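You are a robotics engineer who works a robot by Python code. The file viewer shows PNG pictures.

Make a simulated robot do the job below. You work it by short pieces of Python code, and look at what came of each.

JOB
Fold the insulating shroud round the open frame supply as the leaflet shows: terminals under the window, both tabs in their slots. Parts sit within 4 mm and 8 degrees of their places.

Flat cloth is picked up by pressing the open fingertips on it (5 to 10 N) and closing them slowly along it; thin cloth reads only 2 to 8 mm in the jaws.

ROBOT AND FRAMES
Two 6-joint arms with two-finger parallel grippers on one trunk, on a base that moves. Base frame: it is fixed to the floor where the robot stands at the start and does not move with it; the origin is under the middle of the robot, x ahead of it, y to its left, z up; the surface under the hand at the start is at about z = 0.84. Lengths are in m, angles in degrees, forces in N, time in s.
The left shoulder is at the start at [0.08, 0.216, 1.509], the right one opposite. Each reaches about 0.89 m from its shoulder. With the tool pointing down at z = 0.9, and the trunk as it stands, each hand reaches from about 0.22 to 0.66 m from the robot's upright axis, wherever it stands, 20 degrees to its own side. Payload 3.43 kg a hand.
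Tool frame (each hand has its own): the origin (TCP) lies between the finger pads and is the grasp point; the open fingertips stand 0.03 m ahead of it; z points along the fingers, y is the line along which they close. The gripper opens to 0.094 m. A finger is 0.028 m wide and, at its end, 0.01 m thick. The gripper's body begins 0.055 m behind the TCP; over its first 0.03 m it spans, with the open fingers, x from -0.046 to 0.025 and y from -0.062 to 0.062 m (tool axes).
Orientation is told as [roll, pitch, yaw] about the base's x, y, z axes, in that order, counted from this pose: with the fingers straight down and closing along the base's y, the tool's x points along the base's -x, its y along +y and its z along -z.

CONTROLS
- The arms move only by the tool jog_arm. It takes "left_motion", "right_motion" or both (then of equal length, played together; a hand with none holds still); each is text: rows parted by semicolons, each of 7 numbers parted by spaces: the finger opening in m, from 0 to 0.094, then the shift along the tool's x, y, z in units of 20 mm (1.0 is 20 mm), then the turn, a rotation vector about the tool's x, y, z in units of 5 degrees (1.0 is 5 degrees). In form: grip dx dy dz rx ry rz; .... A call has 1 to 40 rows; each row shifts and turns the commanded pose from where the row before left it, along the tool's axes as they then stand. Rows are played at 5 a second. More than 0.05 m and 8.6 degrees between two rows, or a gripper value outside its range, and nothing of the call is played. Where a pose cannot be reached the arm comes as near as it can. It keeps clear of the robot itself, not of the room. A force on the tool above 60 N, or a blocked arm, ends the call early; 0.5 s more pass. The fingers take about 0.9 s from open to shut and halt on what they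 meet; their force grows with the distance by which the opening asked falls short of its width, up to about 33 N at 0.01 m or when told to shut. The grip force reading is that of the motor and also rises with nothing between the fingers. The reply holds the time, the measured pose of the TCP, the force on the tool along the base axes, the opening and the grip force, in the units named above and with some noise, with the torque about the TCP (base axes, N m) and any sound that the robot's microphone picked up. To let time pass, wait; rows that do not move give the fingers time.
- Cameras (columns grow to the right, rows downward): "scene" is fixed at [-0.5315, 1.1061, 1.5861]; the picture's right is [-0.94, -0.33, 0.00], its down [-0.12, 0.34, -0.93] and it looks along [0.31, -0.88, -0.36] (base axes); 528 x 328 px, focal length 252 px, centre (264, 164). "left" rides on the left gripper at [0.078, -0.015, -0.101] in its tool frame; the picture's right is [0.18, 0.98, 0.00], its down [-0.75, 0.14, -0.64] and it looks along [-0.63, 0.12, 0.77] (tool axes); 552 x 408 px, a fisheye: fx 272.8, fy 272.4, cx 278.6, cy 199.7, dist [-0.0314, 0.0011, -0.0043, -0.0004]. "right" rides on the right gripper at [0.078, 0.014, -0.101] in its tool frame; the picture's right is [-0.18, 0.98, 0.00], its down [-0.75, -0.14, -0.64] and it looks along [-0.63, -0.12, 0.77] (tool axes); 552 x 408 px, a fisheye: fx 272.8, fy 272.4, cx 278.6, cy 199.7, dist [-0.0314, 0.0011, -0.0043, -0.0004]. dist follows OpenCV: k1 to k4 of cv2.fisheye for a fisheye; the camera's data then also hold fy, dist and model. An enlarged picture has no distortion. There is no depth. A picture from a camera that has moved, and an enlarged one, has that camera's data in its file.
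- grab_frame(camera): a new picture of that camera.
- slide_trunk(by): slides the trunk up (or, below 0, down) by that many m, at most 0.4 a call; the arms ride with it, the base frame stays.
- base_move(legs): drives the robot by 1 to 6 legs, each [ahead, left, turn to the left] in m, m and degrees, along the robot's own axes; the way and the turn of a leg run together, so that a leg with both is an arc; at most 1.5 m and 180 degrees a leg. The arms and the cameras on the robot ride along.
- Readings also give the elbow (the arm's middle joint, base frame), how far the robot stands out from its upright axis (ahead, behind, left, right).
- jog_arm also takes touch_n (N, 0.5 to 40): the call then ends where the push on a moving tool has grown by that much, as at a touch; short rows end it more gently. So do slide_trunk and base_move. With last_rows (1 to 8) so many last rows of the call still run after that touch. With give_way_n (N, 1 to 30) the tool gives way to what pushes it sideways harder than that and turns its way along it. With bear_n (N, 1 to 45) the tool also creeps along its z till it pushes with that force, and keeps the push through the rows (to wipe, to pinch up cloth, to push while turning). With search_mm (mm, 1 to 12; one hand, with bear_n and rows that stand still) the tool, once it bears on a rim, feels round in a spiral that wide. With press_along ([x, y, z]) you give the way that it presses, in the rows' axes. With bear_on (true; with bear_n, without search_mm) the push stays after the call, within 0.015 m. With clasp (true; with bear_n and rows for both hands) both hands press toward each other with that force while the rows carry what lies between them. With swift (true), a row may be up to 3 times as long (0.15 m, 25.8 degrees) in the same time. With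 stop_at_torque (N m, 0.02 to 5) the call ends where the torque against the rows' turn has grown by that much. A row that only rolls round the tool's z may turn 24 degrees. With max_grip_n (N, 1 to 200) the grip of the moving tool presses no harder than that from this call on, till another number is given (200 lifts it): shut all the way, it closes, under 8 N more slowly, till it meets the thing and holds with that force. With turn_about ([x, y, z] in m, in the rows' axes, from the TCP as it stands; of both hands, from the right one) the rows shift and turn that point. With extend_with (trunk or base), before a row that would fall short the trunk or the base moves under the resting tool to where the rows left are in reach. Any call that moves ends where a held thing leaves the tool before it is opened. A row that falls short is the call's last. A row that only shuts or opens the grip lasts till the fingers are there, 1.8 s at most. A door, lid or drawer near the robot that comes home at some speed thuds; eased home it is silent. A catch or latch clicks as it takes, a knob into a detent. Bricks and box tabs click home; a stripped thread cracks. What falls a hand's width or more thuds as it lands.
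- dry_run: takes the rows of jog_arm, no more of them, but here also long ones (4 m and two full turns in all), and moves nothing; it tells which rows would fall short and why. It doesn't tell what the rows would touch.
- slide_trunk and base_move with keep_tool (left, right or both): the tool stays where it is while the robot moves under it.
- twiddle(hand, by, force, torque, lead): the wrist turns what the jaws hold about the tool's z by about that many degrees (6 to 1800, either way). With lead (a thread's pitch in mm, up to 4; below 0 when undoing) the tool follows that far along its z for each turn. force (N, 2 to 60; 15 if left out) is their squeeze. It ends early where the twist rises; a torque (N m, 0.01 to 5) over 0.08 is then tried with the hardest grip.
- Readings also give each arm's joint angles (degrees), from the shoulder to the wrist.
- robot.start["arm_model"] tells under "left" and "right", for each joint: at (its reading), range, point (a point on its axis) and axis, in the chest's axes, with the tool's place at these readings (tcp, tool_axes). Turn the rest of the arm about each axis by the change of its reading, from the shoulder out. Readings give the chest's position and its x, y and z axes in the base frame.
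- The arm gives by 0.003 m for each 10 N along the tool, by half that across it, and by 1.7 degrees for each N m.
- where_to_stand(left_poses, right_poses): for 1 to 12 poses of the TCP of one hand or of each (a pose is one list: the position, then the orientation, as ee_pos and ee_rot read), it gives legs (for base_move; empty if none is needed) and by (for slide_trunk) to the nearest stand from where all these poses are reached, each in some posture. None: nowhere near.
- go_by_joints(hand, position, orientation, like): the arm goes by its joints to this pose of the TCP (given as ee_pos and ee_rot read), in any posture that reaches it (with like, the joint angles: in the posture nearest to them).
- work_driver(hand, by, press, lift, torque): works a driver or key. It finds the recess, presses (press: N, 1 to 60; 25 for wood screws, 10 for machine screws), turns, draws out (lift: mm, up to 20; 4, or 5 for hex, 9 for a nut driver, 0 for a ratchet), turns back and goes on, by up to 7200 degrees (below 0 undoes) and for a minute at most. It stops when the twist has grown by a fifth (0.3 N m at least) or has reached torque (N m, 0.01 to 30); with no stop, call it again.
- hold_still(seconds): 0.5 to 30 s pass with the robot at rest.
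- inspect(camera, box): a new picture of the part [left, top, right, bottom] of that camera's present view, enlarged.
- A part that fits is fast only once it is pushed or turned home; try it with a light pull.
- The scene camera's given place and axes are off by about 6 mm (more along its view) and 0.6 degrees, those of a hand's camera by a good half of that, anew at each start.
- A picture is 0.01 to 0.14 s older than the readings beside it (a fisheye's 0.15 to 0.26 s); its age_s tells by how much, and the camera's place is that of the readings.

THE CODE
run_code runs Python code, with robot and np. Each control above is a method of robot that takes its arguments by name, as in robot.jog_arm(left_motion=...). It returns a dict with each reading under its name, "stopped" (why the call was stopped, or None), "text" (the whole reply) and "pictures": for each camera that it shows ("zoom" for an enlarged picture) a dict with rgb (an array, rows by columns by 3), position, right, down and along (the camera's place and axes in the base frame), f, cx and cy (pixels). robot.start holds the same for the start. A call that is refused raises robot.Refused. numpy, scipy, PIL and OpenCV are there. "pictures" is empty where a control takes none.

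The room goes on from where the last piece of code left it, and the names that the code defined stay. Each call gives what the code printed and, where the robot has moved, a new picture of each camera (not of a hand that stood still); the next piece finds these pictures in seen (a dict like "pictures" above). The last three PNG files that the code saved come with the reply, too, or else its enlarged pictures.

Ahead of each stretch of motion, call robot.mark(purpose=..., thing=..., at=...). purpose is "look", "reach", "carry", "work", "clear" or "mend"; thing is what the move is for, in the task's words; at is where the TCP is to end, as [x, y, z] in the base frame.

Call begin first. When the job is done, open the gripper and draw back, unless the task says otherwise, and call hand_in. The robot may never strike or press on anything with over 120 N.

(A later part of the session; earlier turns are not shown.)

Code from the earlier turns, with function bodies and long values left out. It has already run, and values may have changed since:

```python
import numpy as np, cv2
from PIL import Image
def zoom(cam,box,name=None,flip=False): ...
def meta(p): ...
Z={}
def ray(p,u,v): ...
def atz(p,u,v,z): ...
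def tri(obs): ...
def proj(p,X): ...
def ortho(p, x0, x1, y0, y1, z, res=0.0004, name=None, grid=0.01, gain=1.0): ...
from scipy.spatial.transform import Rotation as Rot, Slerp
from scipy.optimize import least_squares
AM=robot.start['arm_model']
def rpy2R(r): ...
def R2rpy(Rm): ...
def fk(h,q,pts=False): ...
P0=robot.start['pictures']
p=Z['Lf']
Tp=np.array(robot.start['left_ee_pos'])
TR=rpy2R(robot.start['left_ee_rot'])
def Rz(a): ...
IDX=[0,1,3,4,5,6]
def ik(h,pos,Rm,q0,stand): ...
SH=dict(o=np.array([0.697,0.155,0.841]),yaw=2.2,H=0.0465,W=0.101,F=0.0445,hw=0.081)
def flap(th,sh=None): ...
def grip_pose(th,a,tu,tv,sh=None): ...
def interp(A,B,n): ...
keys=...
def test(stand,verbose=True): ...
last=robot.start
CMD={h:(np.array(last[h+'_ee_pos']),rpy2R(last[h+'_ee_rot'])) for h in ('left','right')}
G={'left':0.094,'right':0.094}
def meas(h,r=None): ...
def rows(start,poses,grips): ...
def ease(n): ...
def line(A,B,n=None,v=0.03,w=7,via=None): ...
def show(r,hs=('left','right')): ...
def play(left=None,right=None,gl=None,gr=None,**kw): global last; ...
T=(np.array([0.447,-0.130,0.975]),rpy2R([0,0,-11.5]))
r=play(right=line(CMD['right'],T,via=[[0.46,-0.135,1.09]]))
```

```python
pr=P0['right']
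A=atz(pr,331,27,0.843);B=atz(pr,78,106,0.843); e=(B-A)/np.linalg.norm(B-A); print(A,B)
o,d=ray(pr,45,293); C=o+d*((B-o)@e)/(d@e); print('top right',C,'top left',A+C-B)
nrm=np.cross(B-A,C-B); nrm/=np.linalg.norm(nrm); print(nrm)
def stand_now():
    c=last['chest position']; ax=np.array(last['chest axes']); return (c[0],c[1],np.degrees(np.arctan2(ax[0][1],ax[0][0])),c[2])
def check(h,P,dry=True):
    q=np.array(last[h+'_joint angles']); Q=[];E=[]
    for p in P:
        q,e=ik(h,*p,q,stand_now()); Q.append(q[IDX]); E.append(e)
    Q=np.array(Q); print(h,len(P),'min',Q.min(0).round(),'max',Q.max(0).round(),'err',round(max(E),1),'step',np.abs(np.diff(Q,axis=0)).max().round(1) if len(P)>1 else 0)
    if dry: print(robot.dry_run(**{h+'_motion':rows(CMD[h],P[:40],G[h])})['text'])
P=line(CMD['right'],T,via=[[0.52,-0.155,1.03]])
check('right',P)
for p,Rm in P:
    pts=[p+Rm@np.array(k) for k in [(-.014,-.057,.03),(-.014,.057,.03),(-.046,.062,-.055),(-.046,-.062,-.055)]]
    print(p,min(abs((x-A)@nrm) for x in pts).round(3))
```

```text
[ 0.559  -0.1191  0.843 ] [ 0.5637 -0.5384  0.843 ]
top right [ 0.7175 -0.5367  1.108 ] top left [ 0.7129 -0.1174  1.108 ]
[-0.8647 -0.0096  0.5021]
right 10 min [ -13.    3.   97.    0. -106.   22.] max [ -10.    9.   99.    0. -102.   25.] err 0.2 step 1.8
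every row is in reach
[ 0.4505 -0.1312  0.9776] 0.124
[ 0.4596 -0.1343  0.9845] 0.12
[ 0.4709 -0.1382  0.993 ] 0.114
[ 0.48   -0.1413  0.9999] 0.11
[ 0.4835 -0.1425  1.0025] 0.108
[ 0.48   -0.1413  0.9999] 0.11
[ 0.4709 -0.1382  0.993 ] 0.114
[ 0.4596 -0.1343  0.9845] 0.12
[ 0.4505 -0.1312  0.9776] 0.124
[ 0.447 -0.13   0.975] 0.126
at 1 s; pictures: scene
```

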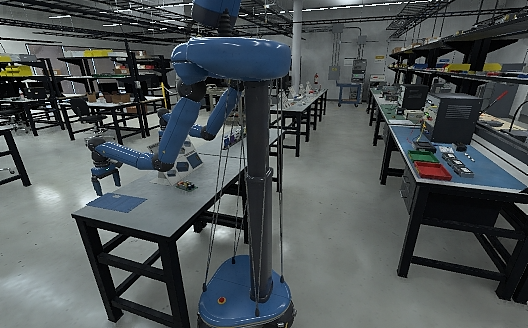

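```python
_play=play
def play(left=None,right=None,**kw):
    r=_play(left=left,right=right,**kw)
    for h in ('left','right'):
        if any(k.startswith(h+' hand out of reach') for k in r): CMD[h]=meas(h)
        m=meas(h); print(h,'meas-cmd mm',((m[0]-CMD[h][0])*1000).round(1),'deg',np.degrees(Rot.from_matrix(m[1]@CMD[h][1].T).as_rotvec()).round(2))
    return r
def check(h,P,dry=True):
    q=np.array(last[h+'_joint angles']); Q=[q[IDX]];E=[]
    for p in P:
        q,e=ik(h,*p,q,stand_now()); Q.append(q[IDX]); E.append(e)
    Q=np.array(Q); print(h,len(P),'min',Q.min(0).round(),'max',Q.max(0).round(),'end',Q[-1].round(),'err',round(max(E),1),'step',np.abs(np.diff(Q,axis=0)).max().round(1))
    t=robot.dry_run(**{h+'_motion':rows(CMD[h],P[:40],G[h])})['text']; print(t)
    return t.startswith('every row is in reach')
CMD['right']=meas('right')
P=line(CMD['right'],T,via=[[0.525,-0.158,1.03]])
print([min(abs((p+Rm@np.array(k)-A)@nrm) for k in [(-.014,-.057,.03),(-.014,.057,.03),(-.046,.062,-.055),(-.046,-.062,-.055)]).round(3) for p,Rm in P])
if check('right',P):
    r=play(right=P)
    Z['R2']=zoom('right',[200,5,400,200],'a.png'); print(meta(Z['R2']))
    ortho(Z['R2'],0.35,0.55,-0.2,-0.05,0.846,0.0003,'b.png',gain=1.4)
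```

```text
[np.float64(0.079), np.float64(0.08), np.float64(0.083), np.float64(0.088), np.float64(0.093), np.float64(0.1), np.float64(0.107), np.float64(0.115), np.float64(0.121), np.float64(0.125), np.float64(0.126)]
right 11 min [ -13.    3.   87.    0. -115.    4.] max [  -3.   28.   99.    0. -102.   25.] end [ -13.    3.   99.    0. -102.   25.] err 0.2 step 3.6
every row is in reach
t 3.7 stopped None
right [0.4454, -0.13, 0.975] [-0.3, 0.1, -11.5] F [-0.8, -0.3, -0.4] M [0.04, -0.01, -0.03] w 0.094 0.1 q [-13.4, 3.3, 0.0, 98.9, -0.2, -102.4, 24.9]
right joints allow a turn about the tool's z of [140.0, -190.0]
left meas-cmd mm [ 0.2  0.  -0.3] deg [0. 0. 0.]
right meas-cmd mm [-1.6  0.   0. ] deg [-0.27  0.16  0.  ]
{'position': array([ 0.373 , -0.0988,  1.0753]), 'right': array([ 0.3789,  0.9254, -0.0048]), 'down': array([ 0.7111, -0.2878,  0.6416]), 'along': array([ 0.5923, -0.2465, -0.767 ]), 'f': 555.7, 'cx': 208.2, 'cy': 551.2, 'age_s': 0.208}
at 4 s; pictures: scene, right, a.png, b.png
```

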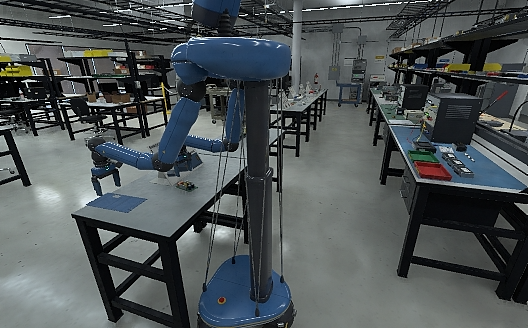

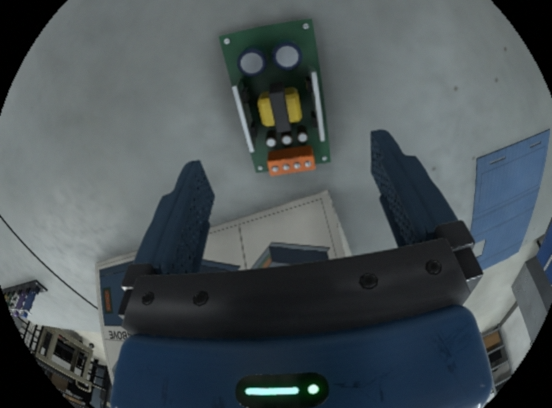

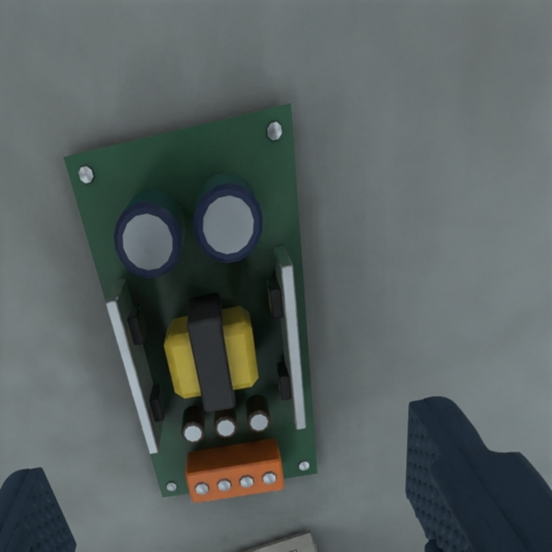

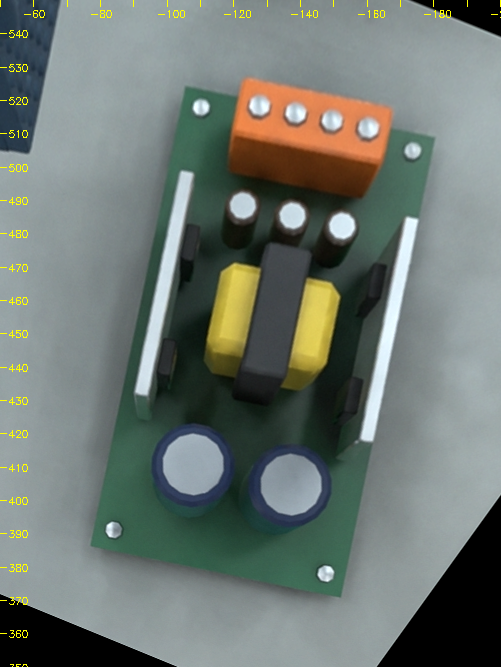

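```python
R2=Z['R2']
for n,a,b in [('corner cap R',(8,26),(65,157)),('corner cap L',(117,29),(290,104)),('corner term L',(78,306),(317,473)),('corner term R',(6,306),(163,497)),('hsL cap',(102,111),(286,265)),('hsL term',(85,240),(300,428)),('hsR cap',(17.5,108),(111,303)),('hsR term',(15,239),(154,451)),('capL',(84,68),(228,225)),('capR',(45,66),(148,241)),('screw',(62,283),(269,479))]:
    print(n,tri([(Z['R_sheet'],*a),(R2,*b)]))
Z['Rf1']=zoom('right',[355,115,425,185],'a.png'); Z['Rf2']=zoom('right',[160,145,230,215],'b.png')
Z['R2s']=zoom('right',[465,120,551,265],'c.png')
```

```text
corner cap R (array([ 0.3709, -0.1517,  0.847 ]), [0.4, 0.4])
corner cap L (array([ 0.3862, -0.0778,  0.8482]), [0.5, 0.5])
corner term L (array([ 0.5232, -0.1056,  0.8476]), [0.2, 0.2])
corner term R (array([ 0.509 , -0.1799,  0.8461]), [0.1, 0.1])
hsL cap (array([ 0.4238, -0.0935,  0.8747]), [0.4, 0.4])
hsL term (array([ 0.4824, -0.1053,  0.875 ]), [0.0, 0.0])
hsR cap (array([ 0.4122, -0.1524,  0.8757]), [0.6, 0.6])
hsR term (array([ 0.4706, -0.1642,  0.8734]), [0.3, 0.3])
capL (array([ 0.4059, -0.1067,  0.8755]), [0.1, 0.1])
capR (array([ 0.4003, -0.1321,  0.8752]), [0.3, 0.3])
screw (array([ 0.5045, -0.125 ,  0.8686]), [0.0, 0.0])
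at 4 s; pictures: a.png, b.png, c.png
```

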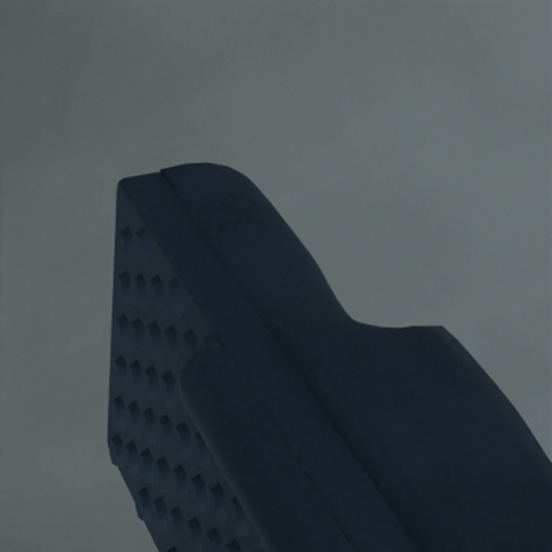

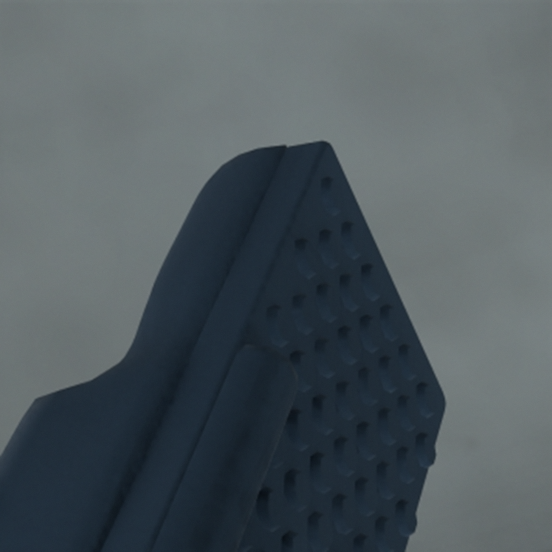

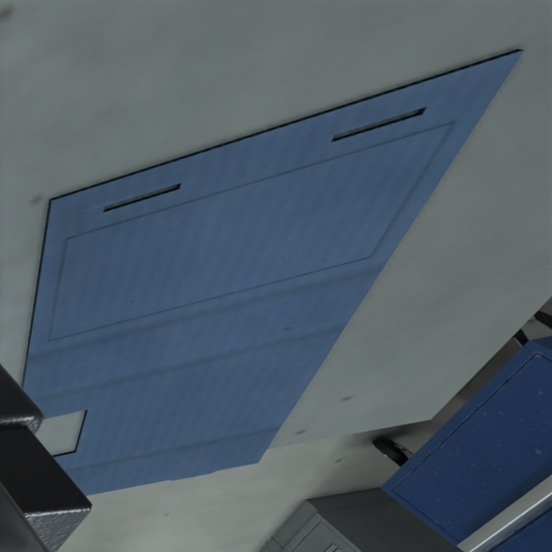

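```python
def tool_pt(p,h,uv,yy,pose=None):
    Tp,TR=pose or meas(h); o,d=ray(p,*uv); o=TR.T@(o-Tp); d=TR.T@d; return o+d*(yy-o[1])/d[1]
for k,uv,yy in [('Rf1',(118,179),.047),('Rf1',(108,455),.047),('Rf2',(329,140),-.047),('Rf2',(446,402),-.047)]: print(tool_pt(Z[k],'right',uv,yy))
POSE={'R2':meas('right'),'R0':meas('right',robot.start),'L0':meas('left',robot.start)}
CMD['right']=meas('right')
T=(np.array([0.4465,-0.1288,0.884]),rpy2R([0,0,-11.3]))
P=line(CMD['right'],T,v=0.02)
if check('right',P):
    r=play(right=P,gr=np.linspace(0.094,0.084,len(P)))
    if not r['stopped']:
        r=play(right=[T],gr=0.0,max_grip_n=22)
    Z['R3']=zoom('right',[180,20,400,240],'a.png'); POSE['R3']=meas('right')
```

```text
[0.0206 0.047  0.0073]
[-0.0028  0.047   0.0067]
[ 0.0037 -0.047   0.038 ]
[-0.0259 -0.047   0.0382]
right 8 min [ -13.    3.   82.   -0. -102.   25.] max [-13.   4.  99.   0. -86.  25.] end [-13.   4.  82.   0. -86.  25.] err 0.2 step 3.4
every row is in reach
t 5.8 stopped None
right [0.4462, -0.1276, 0.9011] [-3.3, -0.2, -11.8] F [-8.1, -2.6, 42.9] M [-1.95, 0.66, -0.2] w 0.0851 3.2 q [-14.8, 5.1, 0.0, 83.2, -3.0, -89.7, 26.7]
right joints allow a turn about the tool's z of [140.0, -190.0]
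left meas-cmd mm [-4.6  1.7  1.8] deg [-0.1 -0.2 -0. ]
right meas-cmd mm [-0.3  1.2 17.1] deg [-3.27  0.46 -0.51]
t 10.9 stopped None
right [0.4489, -0.1359, 0.9031] [-3.1, -0.6, -11.5] F [-3.9, -23.1, 46.1] M [-1.63, 0.5, 0.2] w 0.0391 19.6 q [-13.9, 4.8, 0.0, 83.8, -3.1, -89.7, 25.5]
left_mean force [-0.04, 0.01, -0.08]
right_mean force [-6.3, -19.51, 44.25]
right joints allow a turn about the tool's z of [140.0, -190.0]
left meas-cmd mm [-3.4 -2.8  3.5] deg [ 0.1 -0.2  0. ]
right meas-cmd mm [ 2.4 -7.1 19.1] deg [-3.16  0.02 -0.22]
at 12 s; pictures: scene, right, left, a.png
```

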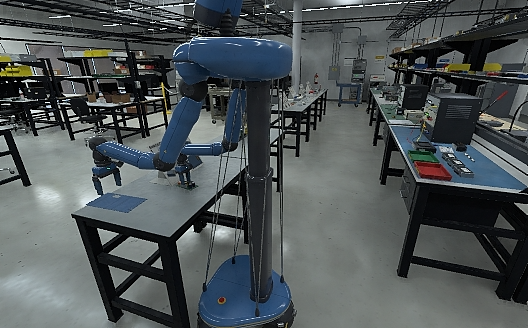

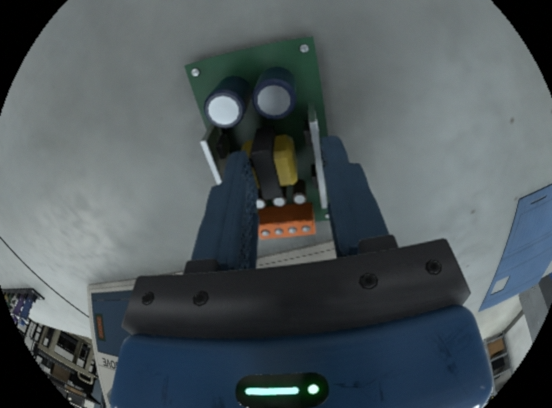

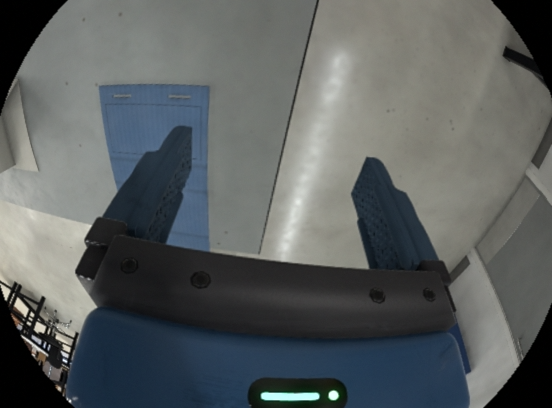

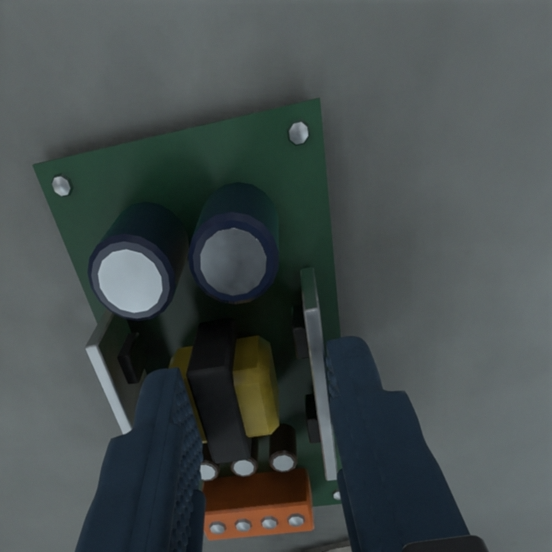

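```python
CAL={'right':np.array([0.003,-0.0056,0.001,0,0,0]),'left':np.zeros(6)}
def cor(p,h,pose,cal=None):
    c=CAL[h] if cal is None else cal; Tp,TR=pose; q=dict(p)
    D=TR@cv2.Rodrigues(np.radians(c[3:6]))[0]@TR.T
    q['position']=np.array(p['position'])+TR@c[:3]
    for k in ('right','down','along'): q[k]=D@np.array(p[k])
    return q
p=cor(Z['R3'],'right',POSE['R3'])
c1,c2=atz(p,33,165,0.847),atz(p,319,98,0.847); print(c1,c2,np.linalg.norm(c1-c2))
e=(c2-c1)/np.linalg.norm(c2-c1); f=np.array([e[1],-e[0],0]); cen=(c1+c2)/2+0.0703*f; yaw=np.degrees(np.arctan2(f[1],f[0])); print(cen,yaw)
for uv in [(86,348),(319,307),(335,478)]: print(atz(p,*uv,0.875))
robot.mark(purpose='mend',thing='open frame supply',at=[float(cen[0]),float(cen[1]),0.914])
T1=(np.array([0.449,-0.135,0.904]),rpy2R([0,0,-11.3]))
r=play(right=line(CMD['right'],T1,n=3),gr=[0.036,0.038,0.044])
T2=(np.array([cen[0],cen[1],0.914]),rpy2R([0,0,yaw]))
if np.linalg.norm(T2[0]-T1[0])<0.025:
    r=play(right=line(CMD['right'],T2,n=3)+[T2]*2,gr=[0.05,0.06,0.08,0.094,0.094])
Z['R4']=zoom('right',[170,20,400,240],'a.png'); POSE['R4']=meas('right')
ortho(cor(Z['R4'],'right',POSE['R4']),0.35,0.55,-0.2,-0.05,0.875,0.0003,'b.png',gain=1.4)
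```

```text
[ 0.3774 -0.1764  0.847 ] [ 0.3916 -0.1021  0.847 ] 0.07565298253304284
[ 0.4535 -0.1524  0.847 ] -10.814033628381987
[ 0.4183 -0.1776  0.875 ]
[ 0.4297 -0.1154  0.875 ]
[ 0.4873 -0.1274  0.875 ]
t 14.3 stopped None
right [0.4497, -0.1348, 0.9056] [0.1, -0.1, -11.6] F [-1.4, 1.5, 1.5] M [-0.04, 0.06, 0.0] w 0.0446 0.1 q [-12.4, 3.7, 0.0, 85.9, 0.0, -89.3, 23.9]
right joints allow a turn about the tool's z of [140.0, -190.0]
left meas-cmd mm [0.1 0.4 0. ] deg [-0.   0.1  0.1]
right meas-cmd mm [0.7 0.2 1.6] deg [ 0.08 -0.12 -0.3 ]
t 15.6 stopped None
right [0.4536, -0.1517, 0.914] [0.2, -0.2, -11.1] F [0.3, 0.7, 0.4] M [-0.01, -0.01, 0.0] w 0.094 0.1 q [-9.7, 3.7, 0.0, 87.7, 0.1, -91.1, 20.8]
left_mean force [-0.03, 0.3, -0.1]
right_mean force [0.17, 0.25, -0.28]
right joints allow a turn about the tool's z of [150.0, -190.0]
left meas-cmd mm [ 0.2 -0.1 -0.3] deg [-0.   0.1  0.1]
right meas-cmd mm [0.1 0.7 0. ] deg [ 0.16 -0.23 -0.29]
at 16 s; pictures: scene, right, left, a.png, b.png
```

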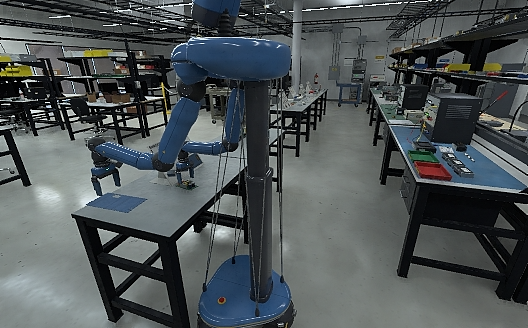

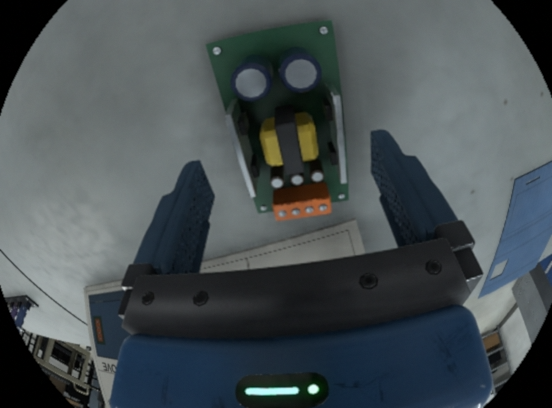

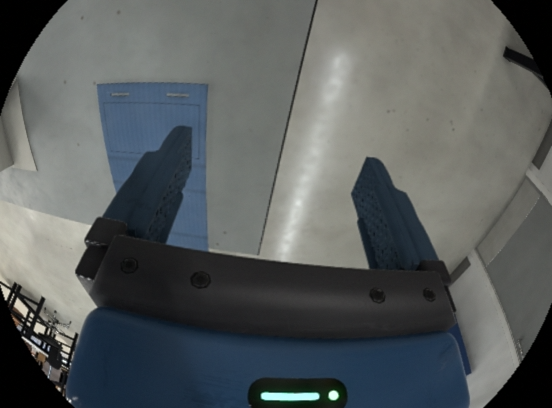

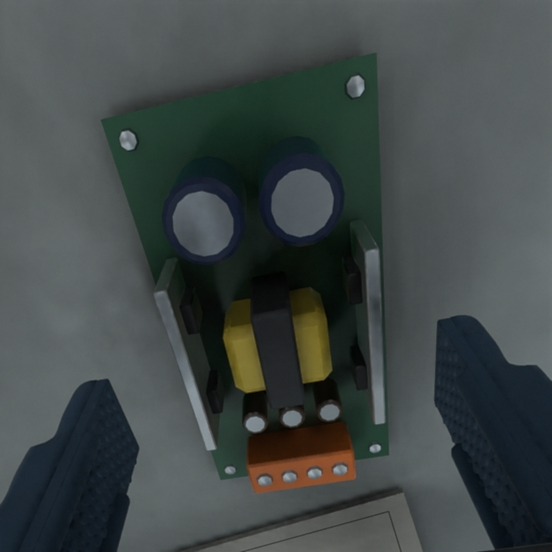

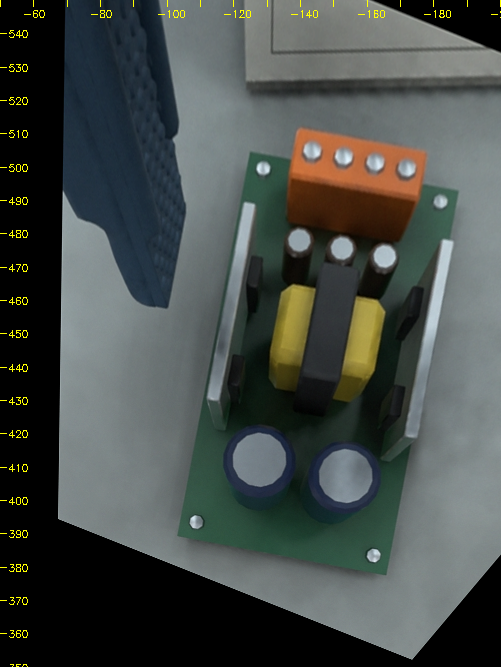

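```python
T=(np.array([0.4530,-0.1490,0.884]),rpy2R([0,0,-10.2]))
robot.mark(purpose='reach',thing='open frame supply',at=T[0].tolist())
r=play(right=line(CMD['right'],T,n=4),touch_n=6)
if not r['stopped'] and abs(r['right_wrist_force'][2])<3 and abs(r['right_ee_pos'][2]-0.884)<0.002:
    r=play(right=[T],gr=0.0,max_grip_n=22)
Z['R5']=zoom('right',[170,10,400,240],'a.png'); POSE['R5']=meas('right')
```

```text
t 17.4 stopped None
right [0.4535, -0.1466, 0.8847] [0.1, 0.0, -10.1] F [-0.4, 0.3, 0.4] M [0.03, 0.02, 0.0] w 0.094 0.1 q [-10.3, 4.5, 0.0, 81.2, 0.1, -85.6, 20.5]
right joints allow a turn about the tool's z of [150.0, -190.0]
left meas-cmd mm [0.8 0.  0.5] deg [-0.   0.1  0.1]
right meas-cmd mm [0.5 2.4 0.7] deg [ 0.1  -0.02  0.1 ]
t 19.4 stopped None
right [0.4536, -0.1471, 0.8844] [0.1, 0.1, -10.2] F [-0.7, 0.6, -0.4] M [0.02, -0.03, 0.01] w 0.0639 19.5 q [-10.3, 4.6, 0.0, 81.1, 0.1, -85.7, 20.4]
left_mean force [-0.02, -0.07, -0.1]
right_mean force [-0.02, -0.13, -0.06]
right joints allow a turn about the tool's z of [150.0, -190.0]
left meas-cmd mm [ 0.8 -0.1  0.5] deg [-0.   0.1  0.1]
right meas-cmd mm [0.6 1.9 0.4] deg [ 0.12  0.08 -0.  ]
at 19 s; pictures: scene, right, a.png
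```

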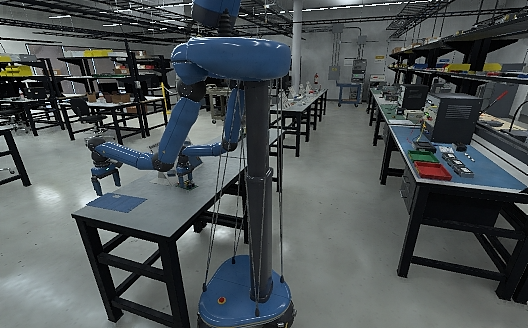

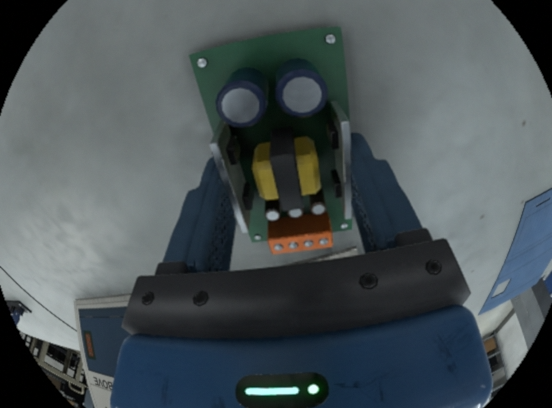

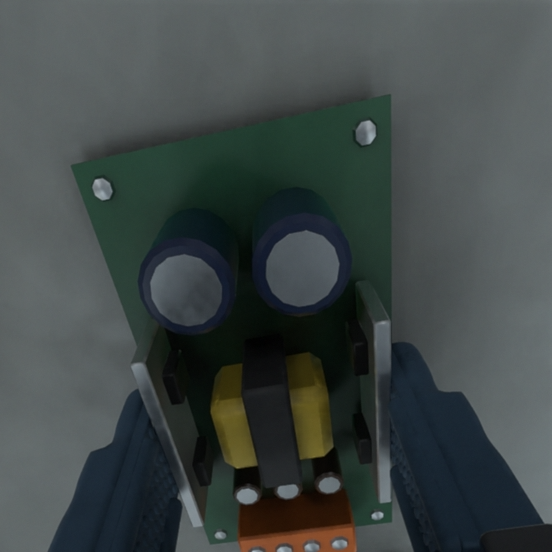

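```python
robot.mark(purpose='carry',thing='open frame supply',at=[0.647,0.150,0.886])
T=(CMD['right'][0]+[0,0,0.075],CMD['right'][1])
P=line(CMD['right'],T,v=0.025)
r=play(right=P+[T]*2,gr=0.0)
Z['R6']=zoom('right',[170,10,400,260],'a.png'); POSE['R6']=meas('right')
print(robot.where_to_stand(left_poses=[list(grip_pose(*keys[0])[0])+list(R2rpy(grip_pose(*keys[0])[1]))])['text'])
```

```text
t 21.1 stopped None
right [0.4528, -0.149, 0.9601] [0.0, 0.1, -10.2] F [0.5, 0.0, -2.0] M [-0.02, -0.03, 0.04] w 0.0639 18.9 q [-10.2, 3.6, 0.0, 96.0, 0.1, -99.6, 20.3]
left_mean force [0.21, -0.34, -0.14]
right_mean force [0.26, -0.11, -1.87]
right joints allow a turn about the tool's z of [150.0, -190.0]
left meas-cmd mm [ 0.9 -0.1  0.5] deg [-0.   0.1  0.1]
right meas-cmd mm [-0.2  0.   1.1] deg [0.02 0.1  0.  ]
legs: [[1.2, 0.075, 0.0], [0.0, 0.0, 15.0]]
by: -0.2
at 21 s; pictures: scene, right, a.png
```

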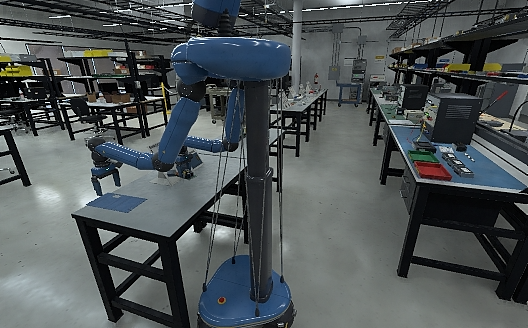

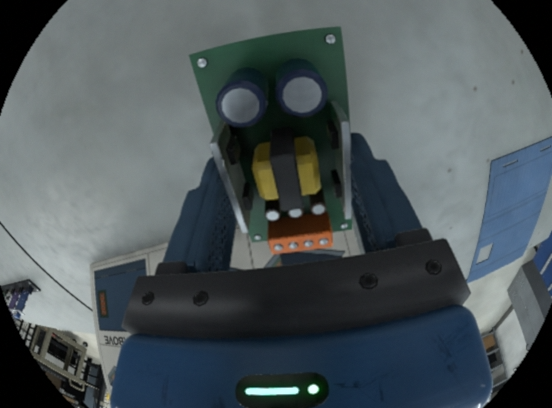

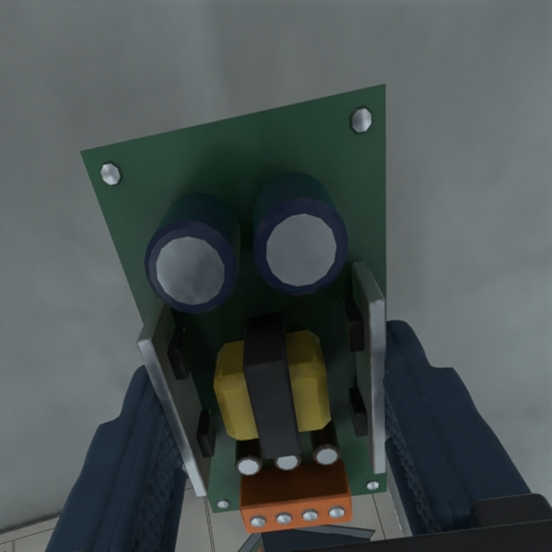

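```python
r=robot.base_move(legs=[[-0.27,0.20,0],[-0.0785,0.848,-90]]); last=r; show(r); print(r['robot x, y, heading'],r['stands out'])
x,y,hd=r['robot x, y, heading']
if not r['stopped'] and abs(x-0.22)<0.06 and abs(y-0.79)<0.06 and abs(hd+90)<6:
    turn=-90-hd
    d=Rz(hd+turn/2).T@np.array([0.71-x,0.76-y,0])
    r=robot.base_move(legs=[[float(d[0]),float(d[1]),float(turn)]]); last=r; show(r); print(r['robot x, y, heading'],r['stands out'])
for h in CMD: CMD[h]=meas(h)
```

```text
t 28.9 stopped None
left [0.5284, 0.2197, 1.0508] [0.1, -0.1, -91.2] F [-1.2, 0.6, 0.7] M [0.02, -0.01, 0.01] w 0.0941 0.1 q [11.0, 22.8, 0.0, 85.9, 0.0, -108.7, -11.1]
right [0.0746, 0.3355, 0.9598] [0.1, 0.2, -101.4] F [0.0, -0.1, -2.6] M [0.02, 0.01, 0.03] w 0.0639 19.2 q [-10.2, 3.5, 0.0, 96.1, 0.1, -99.6, 20.4]
cut short leg 2
[0.2336, 0.7877, -91.2] [0.605, 0.344, 0.37, 0.382]
t 32.3 stopped None
left [1.0111, 0.1952, 1.0497] [0.1, 0.0, -90.5] F [-0.2, -0.1, -0.5] M [0.01, -0.03, 0.0] w 0.0941 0.0 q [11.0, 22.8, 0.0, 85.9, 0.0, -108.7, -11.1]
right [0.5554, 0.3042, 0.96] [0.2, 0.2, -100.6] F [-0.3, 0.3, -3.1] M [0.0, -0.01, 0.0] w 0.0639 19.4 q [-10.2, 3.5, 0.0, 96.1, 0.1, -99.6, 20.4]
[0.7108, 0.7531, -90.5] [0.605, 0.356, 0.369, 0.371]
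at 32 s; pictures: scene, right, left
```

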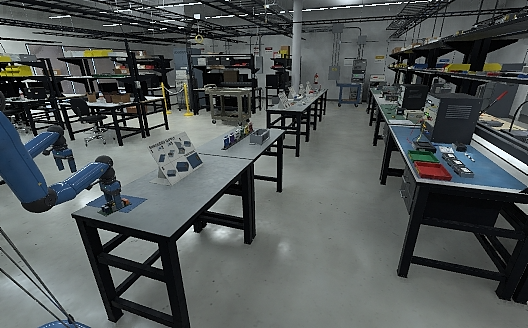

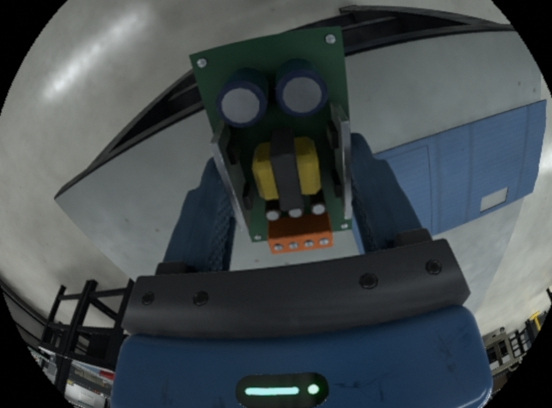

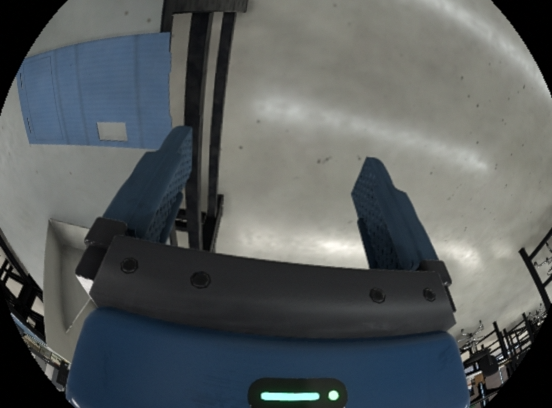

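```python
POSE['L7']=meas('left');POSE['R7']=meas('right')
Z['L7a']=zoom('left',[85,25,190,155],'a.png')
Z['R7a']=zoom('right',[375,130,480,245],'b.png')
Z['Lf1']=zoom('left',[135,112,205,182]); Z['Lf2']=zoom('left',[335,145,405,215])
Image.fromarray(np.clip(np.hstack([Z['Lf1']['rgb'],Z['Lf2']['rgb']])*1.8,0,255).astype(np.uint8)).save('c.png')
Z['L7']=robot.grab_frame(camera='left')['pictures']['left'];Z['R7']=robot.grab_frame(camera='right')['pictures']['right']
```

```text
at 32 s; pictures: a.png, b.png, c.png
```

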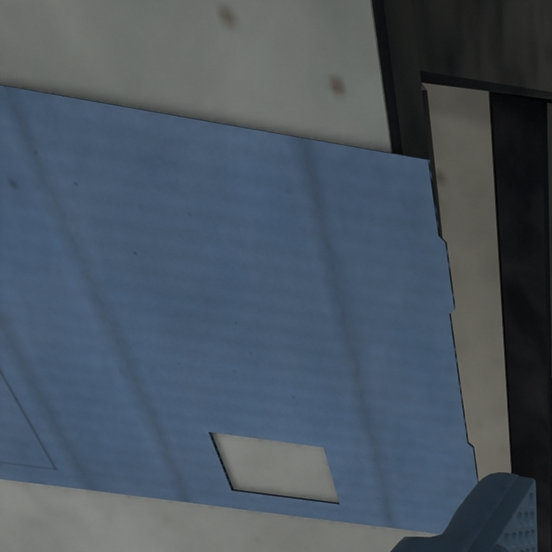

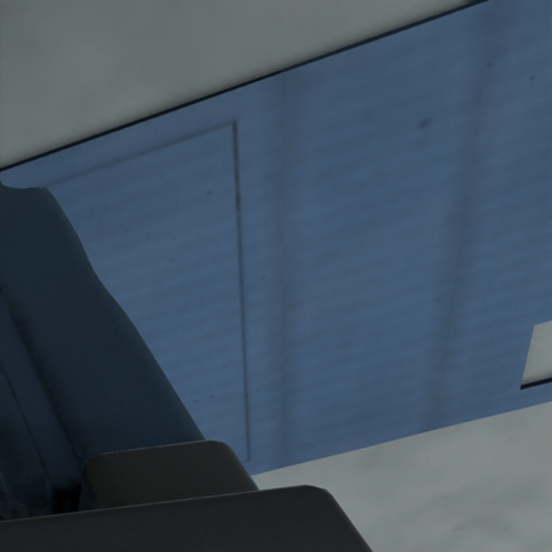

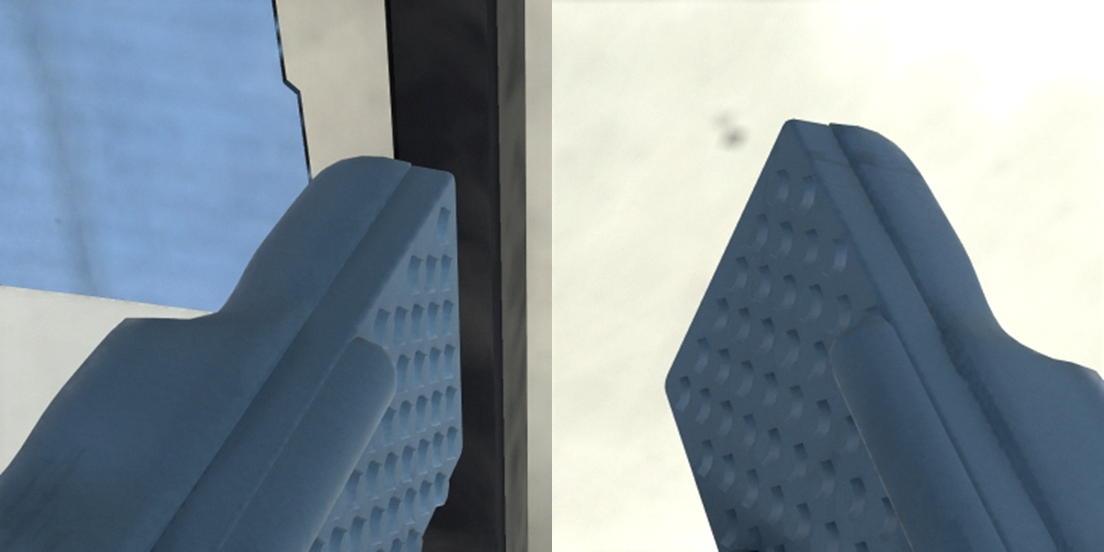

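```python
from scipy.ndimage import map_coordinates
Z['L7b']=zoom('left',[20,45,90,150]); Z['R7b']=zoom('right',[465,100,548,225])
views=[('L_sheet','left','L0'),('R_sheet','right','R0'),('R_sheet2','right','R0'),('R_sheet3','right','R0'),('R2s','right','R2'),('L7a','left','L7'),('L7b','left','L7'),('R7a','right','R7'),('R7b','right','R7')]
fobs=[('Rf1','right','R2',(118,179),(1,1)),('Rf1','right','R2',(108,455),(-1,1)),('Rf2','right','R2',(329,140),(1,-1)),('Rf2','right','R2',(446,402),(-1,-1)),
      ('Lf1','left','L7',(455,171),(1,-1)),('Lf1','left','L7',(462,450),(-1,-1)),('Lf2','left','L7',(236,118),(1,1)),('Lf2','left','L7',(112,384),(-1,1))]
pk=['L0','R0','R2','L7','R7']
# x,y,z,yaw (origin: middle of the slotted edge), half width, length, window s0,s1,v0,v1, finger hx, tz
x0=np.r_[0.58,0.148,0.8415,2.2,0.081,0.309,0.187,0.239,-0.070,-0.040,0.0135,0.026,CAL['left'],CAL['right'],np.zeros(6*len(pk))]
def segs(x):
    hw,Ln,a,b,c,d=x[4:10]
    return [((0,-hw),(0,hw),(-1,0)),((0,hw),(Ln,hw),(0,1)),((0,-hw),(Ln,-hw),(0,-1)),((Ln,-0.024),(Ln,0.024),(1,0)),((Ln,0.06),(Ln,hw),(1,0)),((Ln,-0.06),(Ln,-hw),(1,0)),((a,c),(a,d),(1,0)),((b,c),(b,d),(-1,0)),((a,c),(b,c),(0,1)),((a,d),(b,d),(0,-1))]
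def W(x,sv): 
    sv=np.atleast_2d(sv); return x[:3]+np.c_[sv,np.zeros(len(sv))]@Rz(x[3]).T
def cam(x,k,h,ps,noise=True):
    c=(x[12:18] if h=='left' else x[18:24]).copy()
    if noise: i=pk.index(ps); c=c+x[24+6*i:30+6*i]
    return cor(Z[k],h,POSE[ps],c)
def find(x,rng):
    obs=[]
    for k,h,ps in views:
        p=cam(x,k,h,ps); im=p['rgb'].astype(float); bl=im[...,2]-im[...,0]
        for j,(a,b,n) in enumerate(segs(x)):
            a,b,n=map(np.array,(a,b,n)); U=[]
            for t in np.linspace(0.12,0.88,max(3,int(np.linalg.norm(b-a)/0.012))):
                m=a+(b-a)*t; ts=np.linspace(-rng,rng,81); uv=proj(p,W(x,m+np.outer(ts,n)))
                if uv.min()<2 or uv.max()>549: continue
                v=map_coordinates(bl,uv[:,::-1].T,order=1); g=map_coordinates(im[...,2],uv[:,::-1].T,order=1)
                hi,lo=v[:8].mean(),v[-8:].mean()
                if hi<38 or lo>14 or g[:8].mean()<75 or g[-8:].mean()<50: continue
                th=(hi+lo)/2; i=np.argmax(v<th); f=(v[i-1]-th)/(v[i-1]-v[i]); U.append(uv[i-1]+f*(uv[i]-uv[i-1]))
            if U: obs.append((k,h,ps,j,np.array(U)))
    return obs
def atzs(p,U,z):
    d=np.array(p['along'])+np.outer((U[:,0]-p['cx'])/p['f'],p['right'])+np.outer((U[:,1]-p['cy'])/p['f'],p['down']); o=p['position']
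    return o+d*((z-o[2])/d[:,2])[:,None]
def res(x,obs,split=False):
    E=[];sg=segs(x)
    for k,h,ps,j,U in obs:
        Pw=(atzs(cam(x,k,h,ps),U,x[2])-x[:3])@Rz(x[3]); a,b,n=sg[j]
        E.append(((Pw[:,:2]-a)@np.array(n))/0.0005)
    F=[]
    for k,h,ps,uv,(sx,sy) in fobs:
        Tp,TR=POSE[ps]; F.append((proj(cam(x,k,h,ps,False),Tp+TR@np.array([sx*x[10],sy*0.047,x[11]]))[0]-uv)/2.5)
    pr=np.r_[x[12:24]/np.tile([.0035]*3+[.35]*3,2),x[24:]/np.tile([.0004]*3+[.07]*3,len(pk))]
    if split: return E,F,pr
    return np.r_[np.concatenate(E),np.concatenate(F),pr]
x=x0.copy()
for rng in (0.009,0.004):
    obs=find(x,rng); s=least_squares(res,x,args=(obs,),loss='soft_l1',f_scale=2,x_scale='jac'); x=s.x
XS=x.copy(); print(x[:12]);print('left',x[12:18]);print('right',x[18:24]);print(x[24:].reshape(-1,6))
E,F,pr=res(x,obs,True); print(np.std(np.concatenate(E))*0.5,len(np.concatenate(E)),np.round(F,1).ravel())
print('sd',np.sqrt(np.diag(np.linalg.inv(s.jac.T@s.jac)))[:24])
CAL['left']=x[12:18].copy();CAL['right']=x[18:24].copy()
def sortho(p,s0,s1,v0,v1,dz=0,res=0.0002,name=None,gain=1.5,xs=None,grid=0.01):
    xs=XS if xs is None else xs; q=dict(p); C=Rz(xs[3])
    q['position']=C.T@(np.array(p['position'])-xs[:3])
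    for k in ('right','down','along'): q[k]=C.T@np.array(p[k])
    return ortho(q,s0,s1,v0,v1,dz,res,name,grid,gain)
sortho(cam(x,'L_sheet','left','L0'),-0.01,0.18,-0.095,0.095,0,0.00025,'a.png')
sortho(cam(x,'L7a','left','L7'),0.10,0.33,-0.095,0.095,0,0.00025,'b.png');
```

```text
[ 0.577   0.1485  0.845   2.1984  0.08    0.3062  0.1858  0.2375 -0.0697
 -0.04    0.0136  0.0239]
left [-0.0001  0.0014  0.0019  0.3297  0.2134 -0.1658]
right [ 0.0035 -0.0051 -0.0017  0.0047 -0.1509  0.2077]
[[ 0.0002  0.     -0.0003  0.0454 -0.005   0.0153]
 [ 0.0007  0.0004  0.0003 -0.0157  0.1721  0.0206]
 [ 0.     -0.0002  0.0001 -0.0453 -0.0743  0.0037]
 [ 0.0005  0.0002  0.0001 -0.035   0.054  -0.0728]
 [-0.0005  0.0014 -0.0002 -0.0199 -0.0409 -0.0498]]
0.17031580591574122 489 [ 0.   1.2 -0.4 -1.9 -0.7 -0.1 -0.1  0.9  0.6 -0.4  0.5 -0.  -0.6  0.
 -1.   0.9]
sd [0.0003 0.0003 0.0026 0.0709 0.0001 0.0003 0.0002 0.0003 0.0001 0.0001
 0.0001 0.0026 0.0003 0.0003 0.0026 0.0775 0.1148 0.074  0.0002 0.0002
 0.0026 0.0578 0.0612 0.0691]
at 32 s; pictures: a.png, b.png
```

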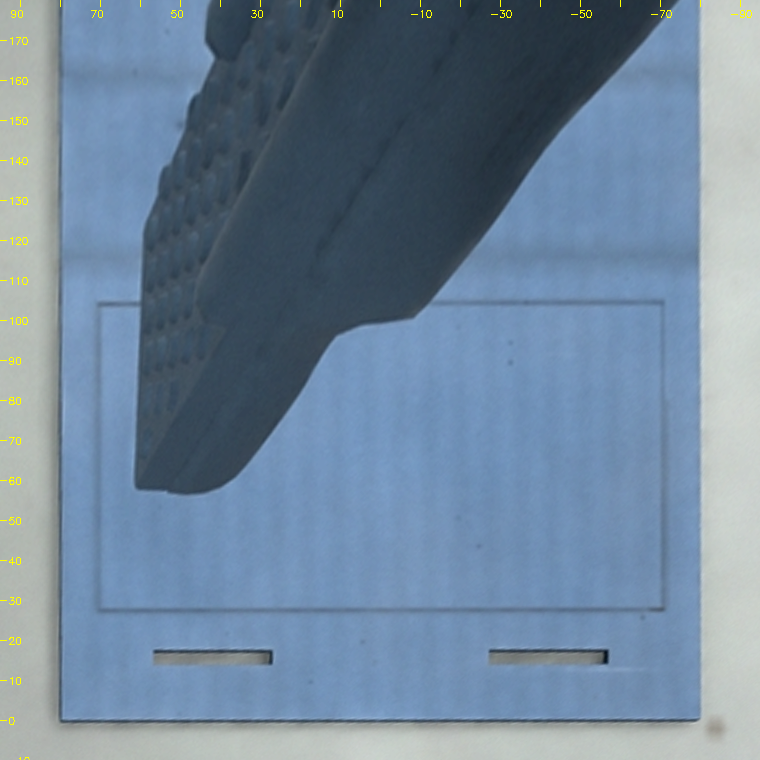

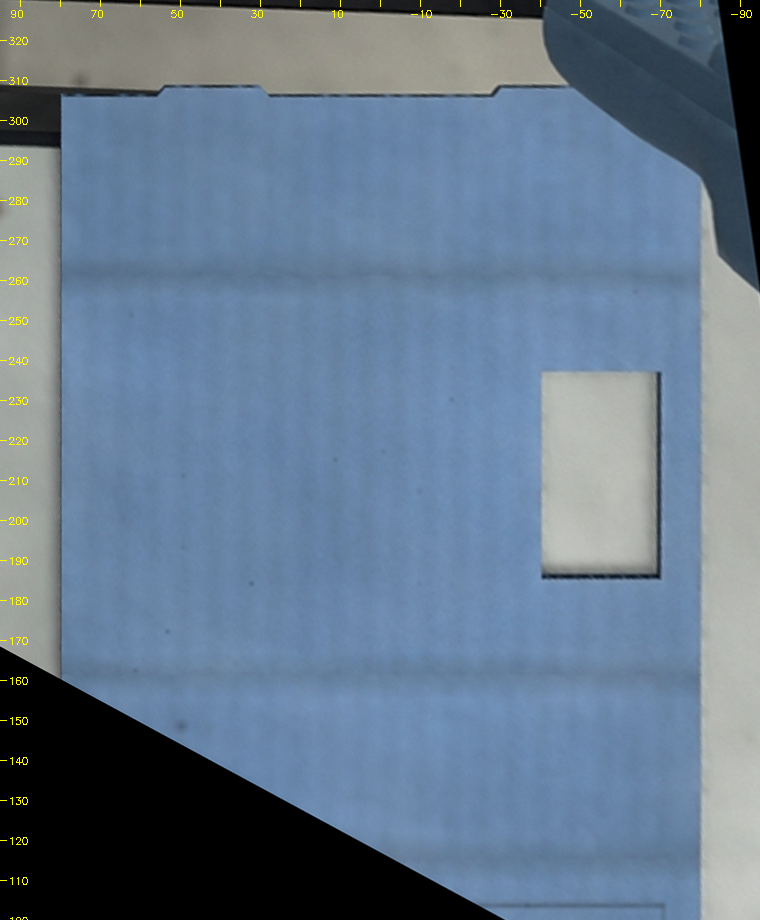

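```python
XS[2]-=0.003; XS[11]+=0.003; XS[14]+=0.003; XS[20]+=0.003
CAL['left']=XS[12:18].copy();CAL['right']=XS[18:24].copy()
SH=dict(o=W(XS,(0.116,0))[0]-[0,0,0.001],yaw=XS[3],H=0.046,W=0.100,F=0.0442,hw=0.080)
def board_fit(p,uvs,guess):
    # board frame: x toward terminals; corners capR, capL, termL, termR
    B=np.array([[-.07,-.038,0],[-.07,.038,0],[.07,.038,0],[.07,-.038,0]])
    f=lambda y:(proj(p,y[:3]+B@Rot.from_euler('xyz',y[3:],degrees=True).as_matrix().T)-np.array(uvs)).ravel()
    s=least_squares(f,guess,x_scale='jac'); return s.x,s.fun.round(1)
y,e=board_fit(cor(Z['R6'],'right',POSE['R6']),[(81,151),(385,84),(386,492),(210,513)],[0.45,-0.15,0.92,0,0,-10]); print(y,e)
Tp,TR=POSE['R6']; inh=TR.T@(y[:3]-Tp); inR=TR.T@Rot.from_euler('xyz',y[3:],degrees=True).as_matrix(); print(inh)
Rb=Rz(XS[3]-90); TRp=Rb@inR.T; cb=W(XS,(0.066,0))[0]; Tpl=cb-TRp@inh; Tpl[2]=0.8864
print(Tpl,R2rpy(TRp))
PL=(Tpl,TRp)
print('edge',[(atz(cor(Z['L7a'],'left',POSE['L7']),u,v,0.840)) for u,v in [(372,2),(390,152)]])
st=stand_now(); st2=st[:3]+(st[3]-0.17,)
keys=[((0,0,0),-70,0.037,0.057),((40,5,0),-70,0.037,0.057),((75,12,0),-70,0.037,0.057),((75,12,0),-20,0.03,0.064),((75,12,0),25,0.027,0.063),((85,40,0),25,0.027,0.063),((88,68,5),25,0.027,0.063),((89,71,40),25,0.027,0.063),((90,76,75),25,0.027,0.063),((90,90,90),25,0.027,0.063)]
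test(st2)
```

```text
[  0.452   -0.1478   0.9236  -0.0818  -0.2979 -11.03  ] [-0.4 -0.8 -0.1  0.5 -0.8  0.2  1.6  0.2]
[0.0009 0.001  0.0365]
[0.6419 0.1498 0.8864] [  0.0861   0.3967 -86.971 ]
edge [array([0.8659, 0.2791, 0.84  ]), array([0.865, 0.239, 0.84 ])]
((0, 0, 0), -70) [ 25.  15.  53.  89. -92. -23.] 0.1 [0.97 0.56 1.  ]
((40, 5, 0), -70) [  9.   8. 114.  45. -97.  18.] 0.1 [0.93 0.59 0.99]
((75, 12, 0), -70) [ -27.   26.  112.   -8. -115.   25.] 21.5 [0.83 0.5  1.03]
((75, 12, 0), -20) [-42.  -2. 121. -46. -64.  45.] 0.1 [0.9  0.66 0.97]
((75, 12, 0), 25) [ -42.   -3.   88. -126.  -54.  120.] 0.1 [0.91 0.66 0.97]
((85, 40, 0), 25) [ -45.    0.   84. -130.  -41.   87.] 0.0 [0.89 0.65 0.98]
((88, 68, 5), 25) [ -46.    1.   82. -120.  -29.   47.] 0.0 [0.89 0.64 0.98]
((89, 71, 40), 25) [-46.   1.  90. -69. -27. -38.] 0.0 [0.89 0.65 0.98]
((90, 76, 75), 25) [-50.   5.  90. -54. -48. -89.] 0.0 [0.87 0.63 0.98]
((90, 90, 90), 25) [ -53.   10.   81.  -60.  -60. -107.] 0.0 [0.84 0.61 0.99]
R [ -17.   33.   70.    0. -103.   15.] 0.0
at 32 s; pictures: none, as the robot has not moved
```

```python
A0=-68
GP0=grip_pose((0,0,0),A0,0.0375,0.057)
PRE=(GP0[0]-0.035*GP0[1][:,2]+[0,0,0.15],GP0[1])
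PLft=line(CMD['left'],PRE,w=8)
PR=line(CMD['right'],(np.r_[PL[0][:2],0.93],PL[1]),n=14,via=[[0.62,0.19,0.96]])
ok=check('left',PLft)&check('right',PR)
if ok:
    robot.mark(purpose='carry',thing='open frame supply',at=PL[0].tolist())
    r=play(left=PLft,right=PR,gl=np.linspace(0.094,0.024,len(PLft)),gr=0.0)
    print(r['chest position'])
    if not r['stopped'] and np.linalg.norm(meas('left')[0]-PRE[0])<0.005:
        r=robot.slide_trunk(by=-0.15,keep_tool='right'); last=r; show(r); print(r['chest position'])
        for h in CMD: CMD[h]=meas(h)
POSE['L8']=meas('left');POSE['R8']=meas('right')
Z['R8']=zoom('right',[160,5,400,260],'a.png')
Z['L8']=zoom('left',[170,60,370,240],'b.png')
```

```text
left 19 min [  11.   14.   47.    0. -109.  -28.] max [ 31.  23.  86.  87. -94.  -7.] end [ 30.  16.  47.  87. -95. -28.] err 0.2 step 7.1
every row is in reach
right 14 min [ -17.    4.   39.    0. -100.   13.] max [-10.  37.  96.   0. -77.  21.] end [-17.  37.  39.   0. -77.  13.] err 0.2 step 6.2
every row is in reach
t 36.3 stopped None
left [0.9365, 0.2423, 0.9931] [-89.8, -0.2, -65.8] F [-0.2, 0.7, 0.3] M [0.02, 0.01, -0.01] w 0.0243 0.2 q [30.2, 15.8, 0.0, 47.4, 87.3, -95.1, -27.2]
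right [0.6439, 0.1499, 0.9304] [-0.1, 0.2, -87.1] F [1.1, -1.1, -2.4] M [-0.02, 0.04, -0.02] w 0.0639 18.7 q [-16.5, 36.8, 0.0, 40.6, -0.1, -77.5, 13.2]
left joints allow a turn about the tool's z of [140.0, -200.0]
right joints allow a turn about the tool's z of [160.0, -180.0]
left meas-cmd mm [ 3.1 -1.3  2.1] deg [-0.1  -0.26  0.  ]
right meas-cmd mm [2.  0.1 0.4] deg [-0.21  0.18 -0.13]
[0.7094, 0.7548, 1.5088]
t 39.0 stopped None
left [0.9352, 0.2431, 0.8424] [-89.8, -0.2, -65.9] F [-0.6, 0.3, 0.5] M [0.01, 0.03, -0.01] w 0.0243 0.1 q [30.2, 15.7, 0.0, 47.6, 87.2, -95.1, -27.1]
right [0.6435, 0.1494, 0.9302] [-0.1, 0.2, -87.1] F [-0.3, -0.2, -2.2] M [0.0, -0.02, 0.01] w 0.0639 19.2 q [-16.4, 34.2, 0.0, 72.7, -0.1, -106.9, 13.2]
[0.7088, 0.7553, 1.3587]
at 39 s; pictures: scene, right, left, a.png, b.png
```

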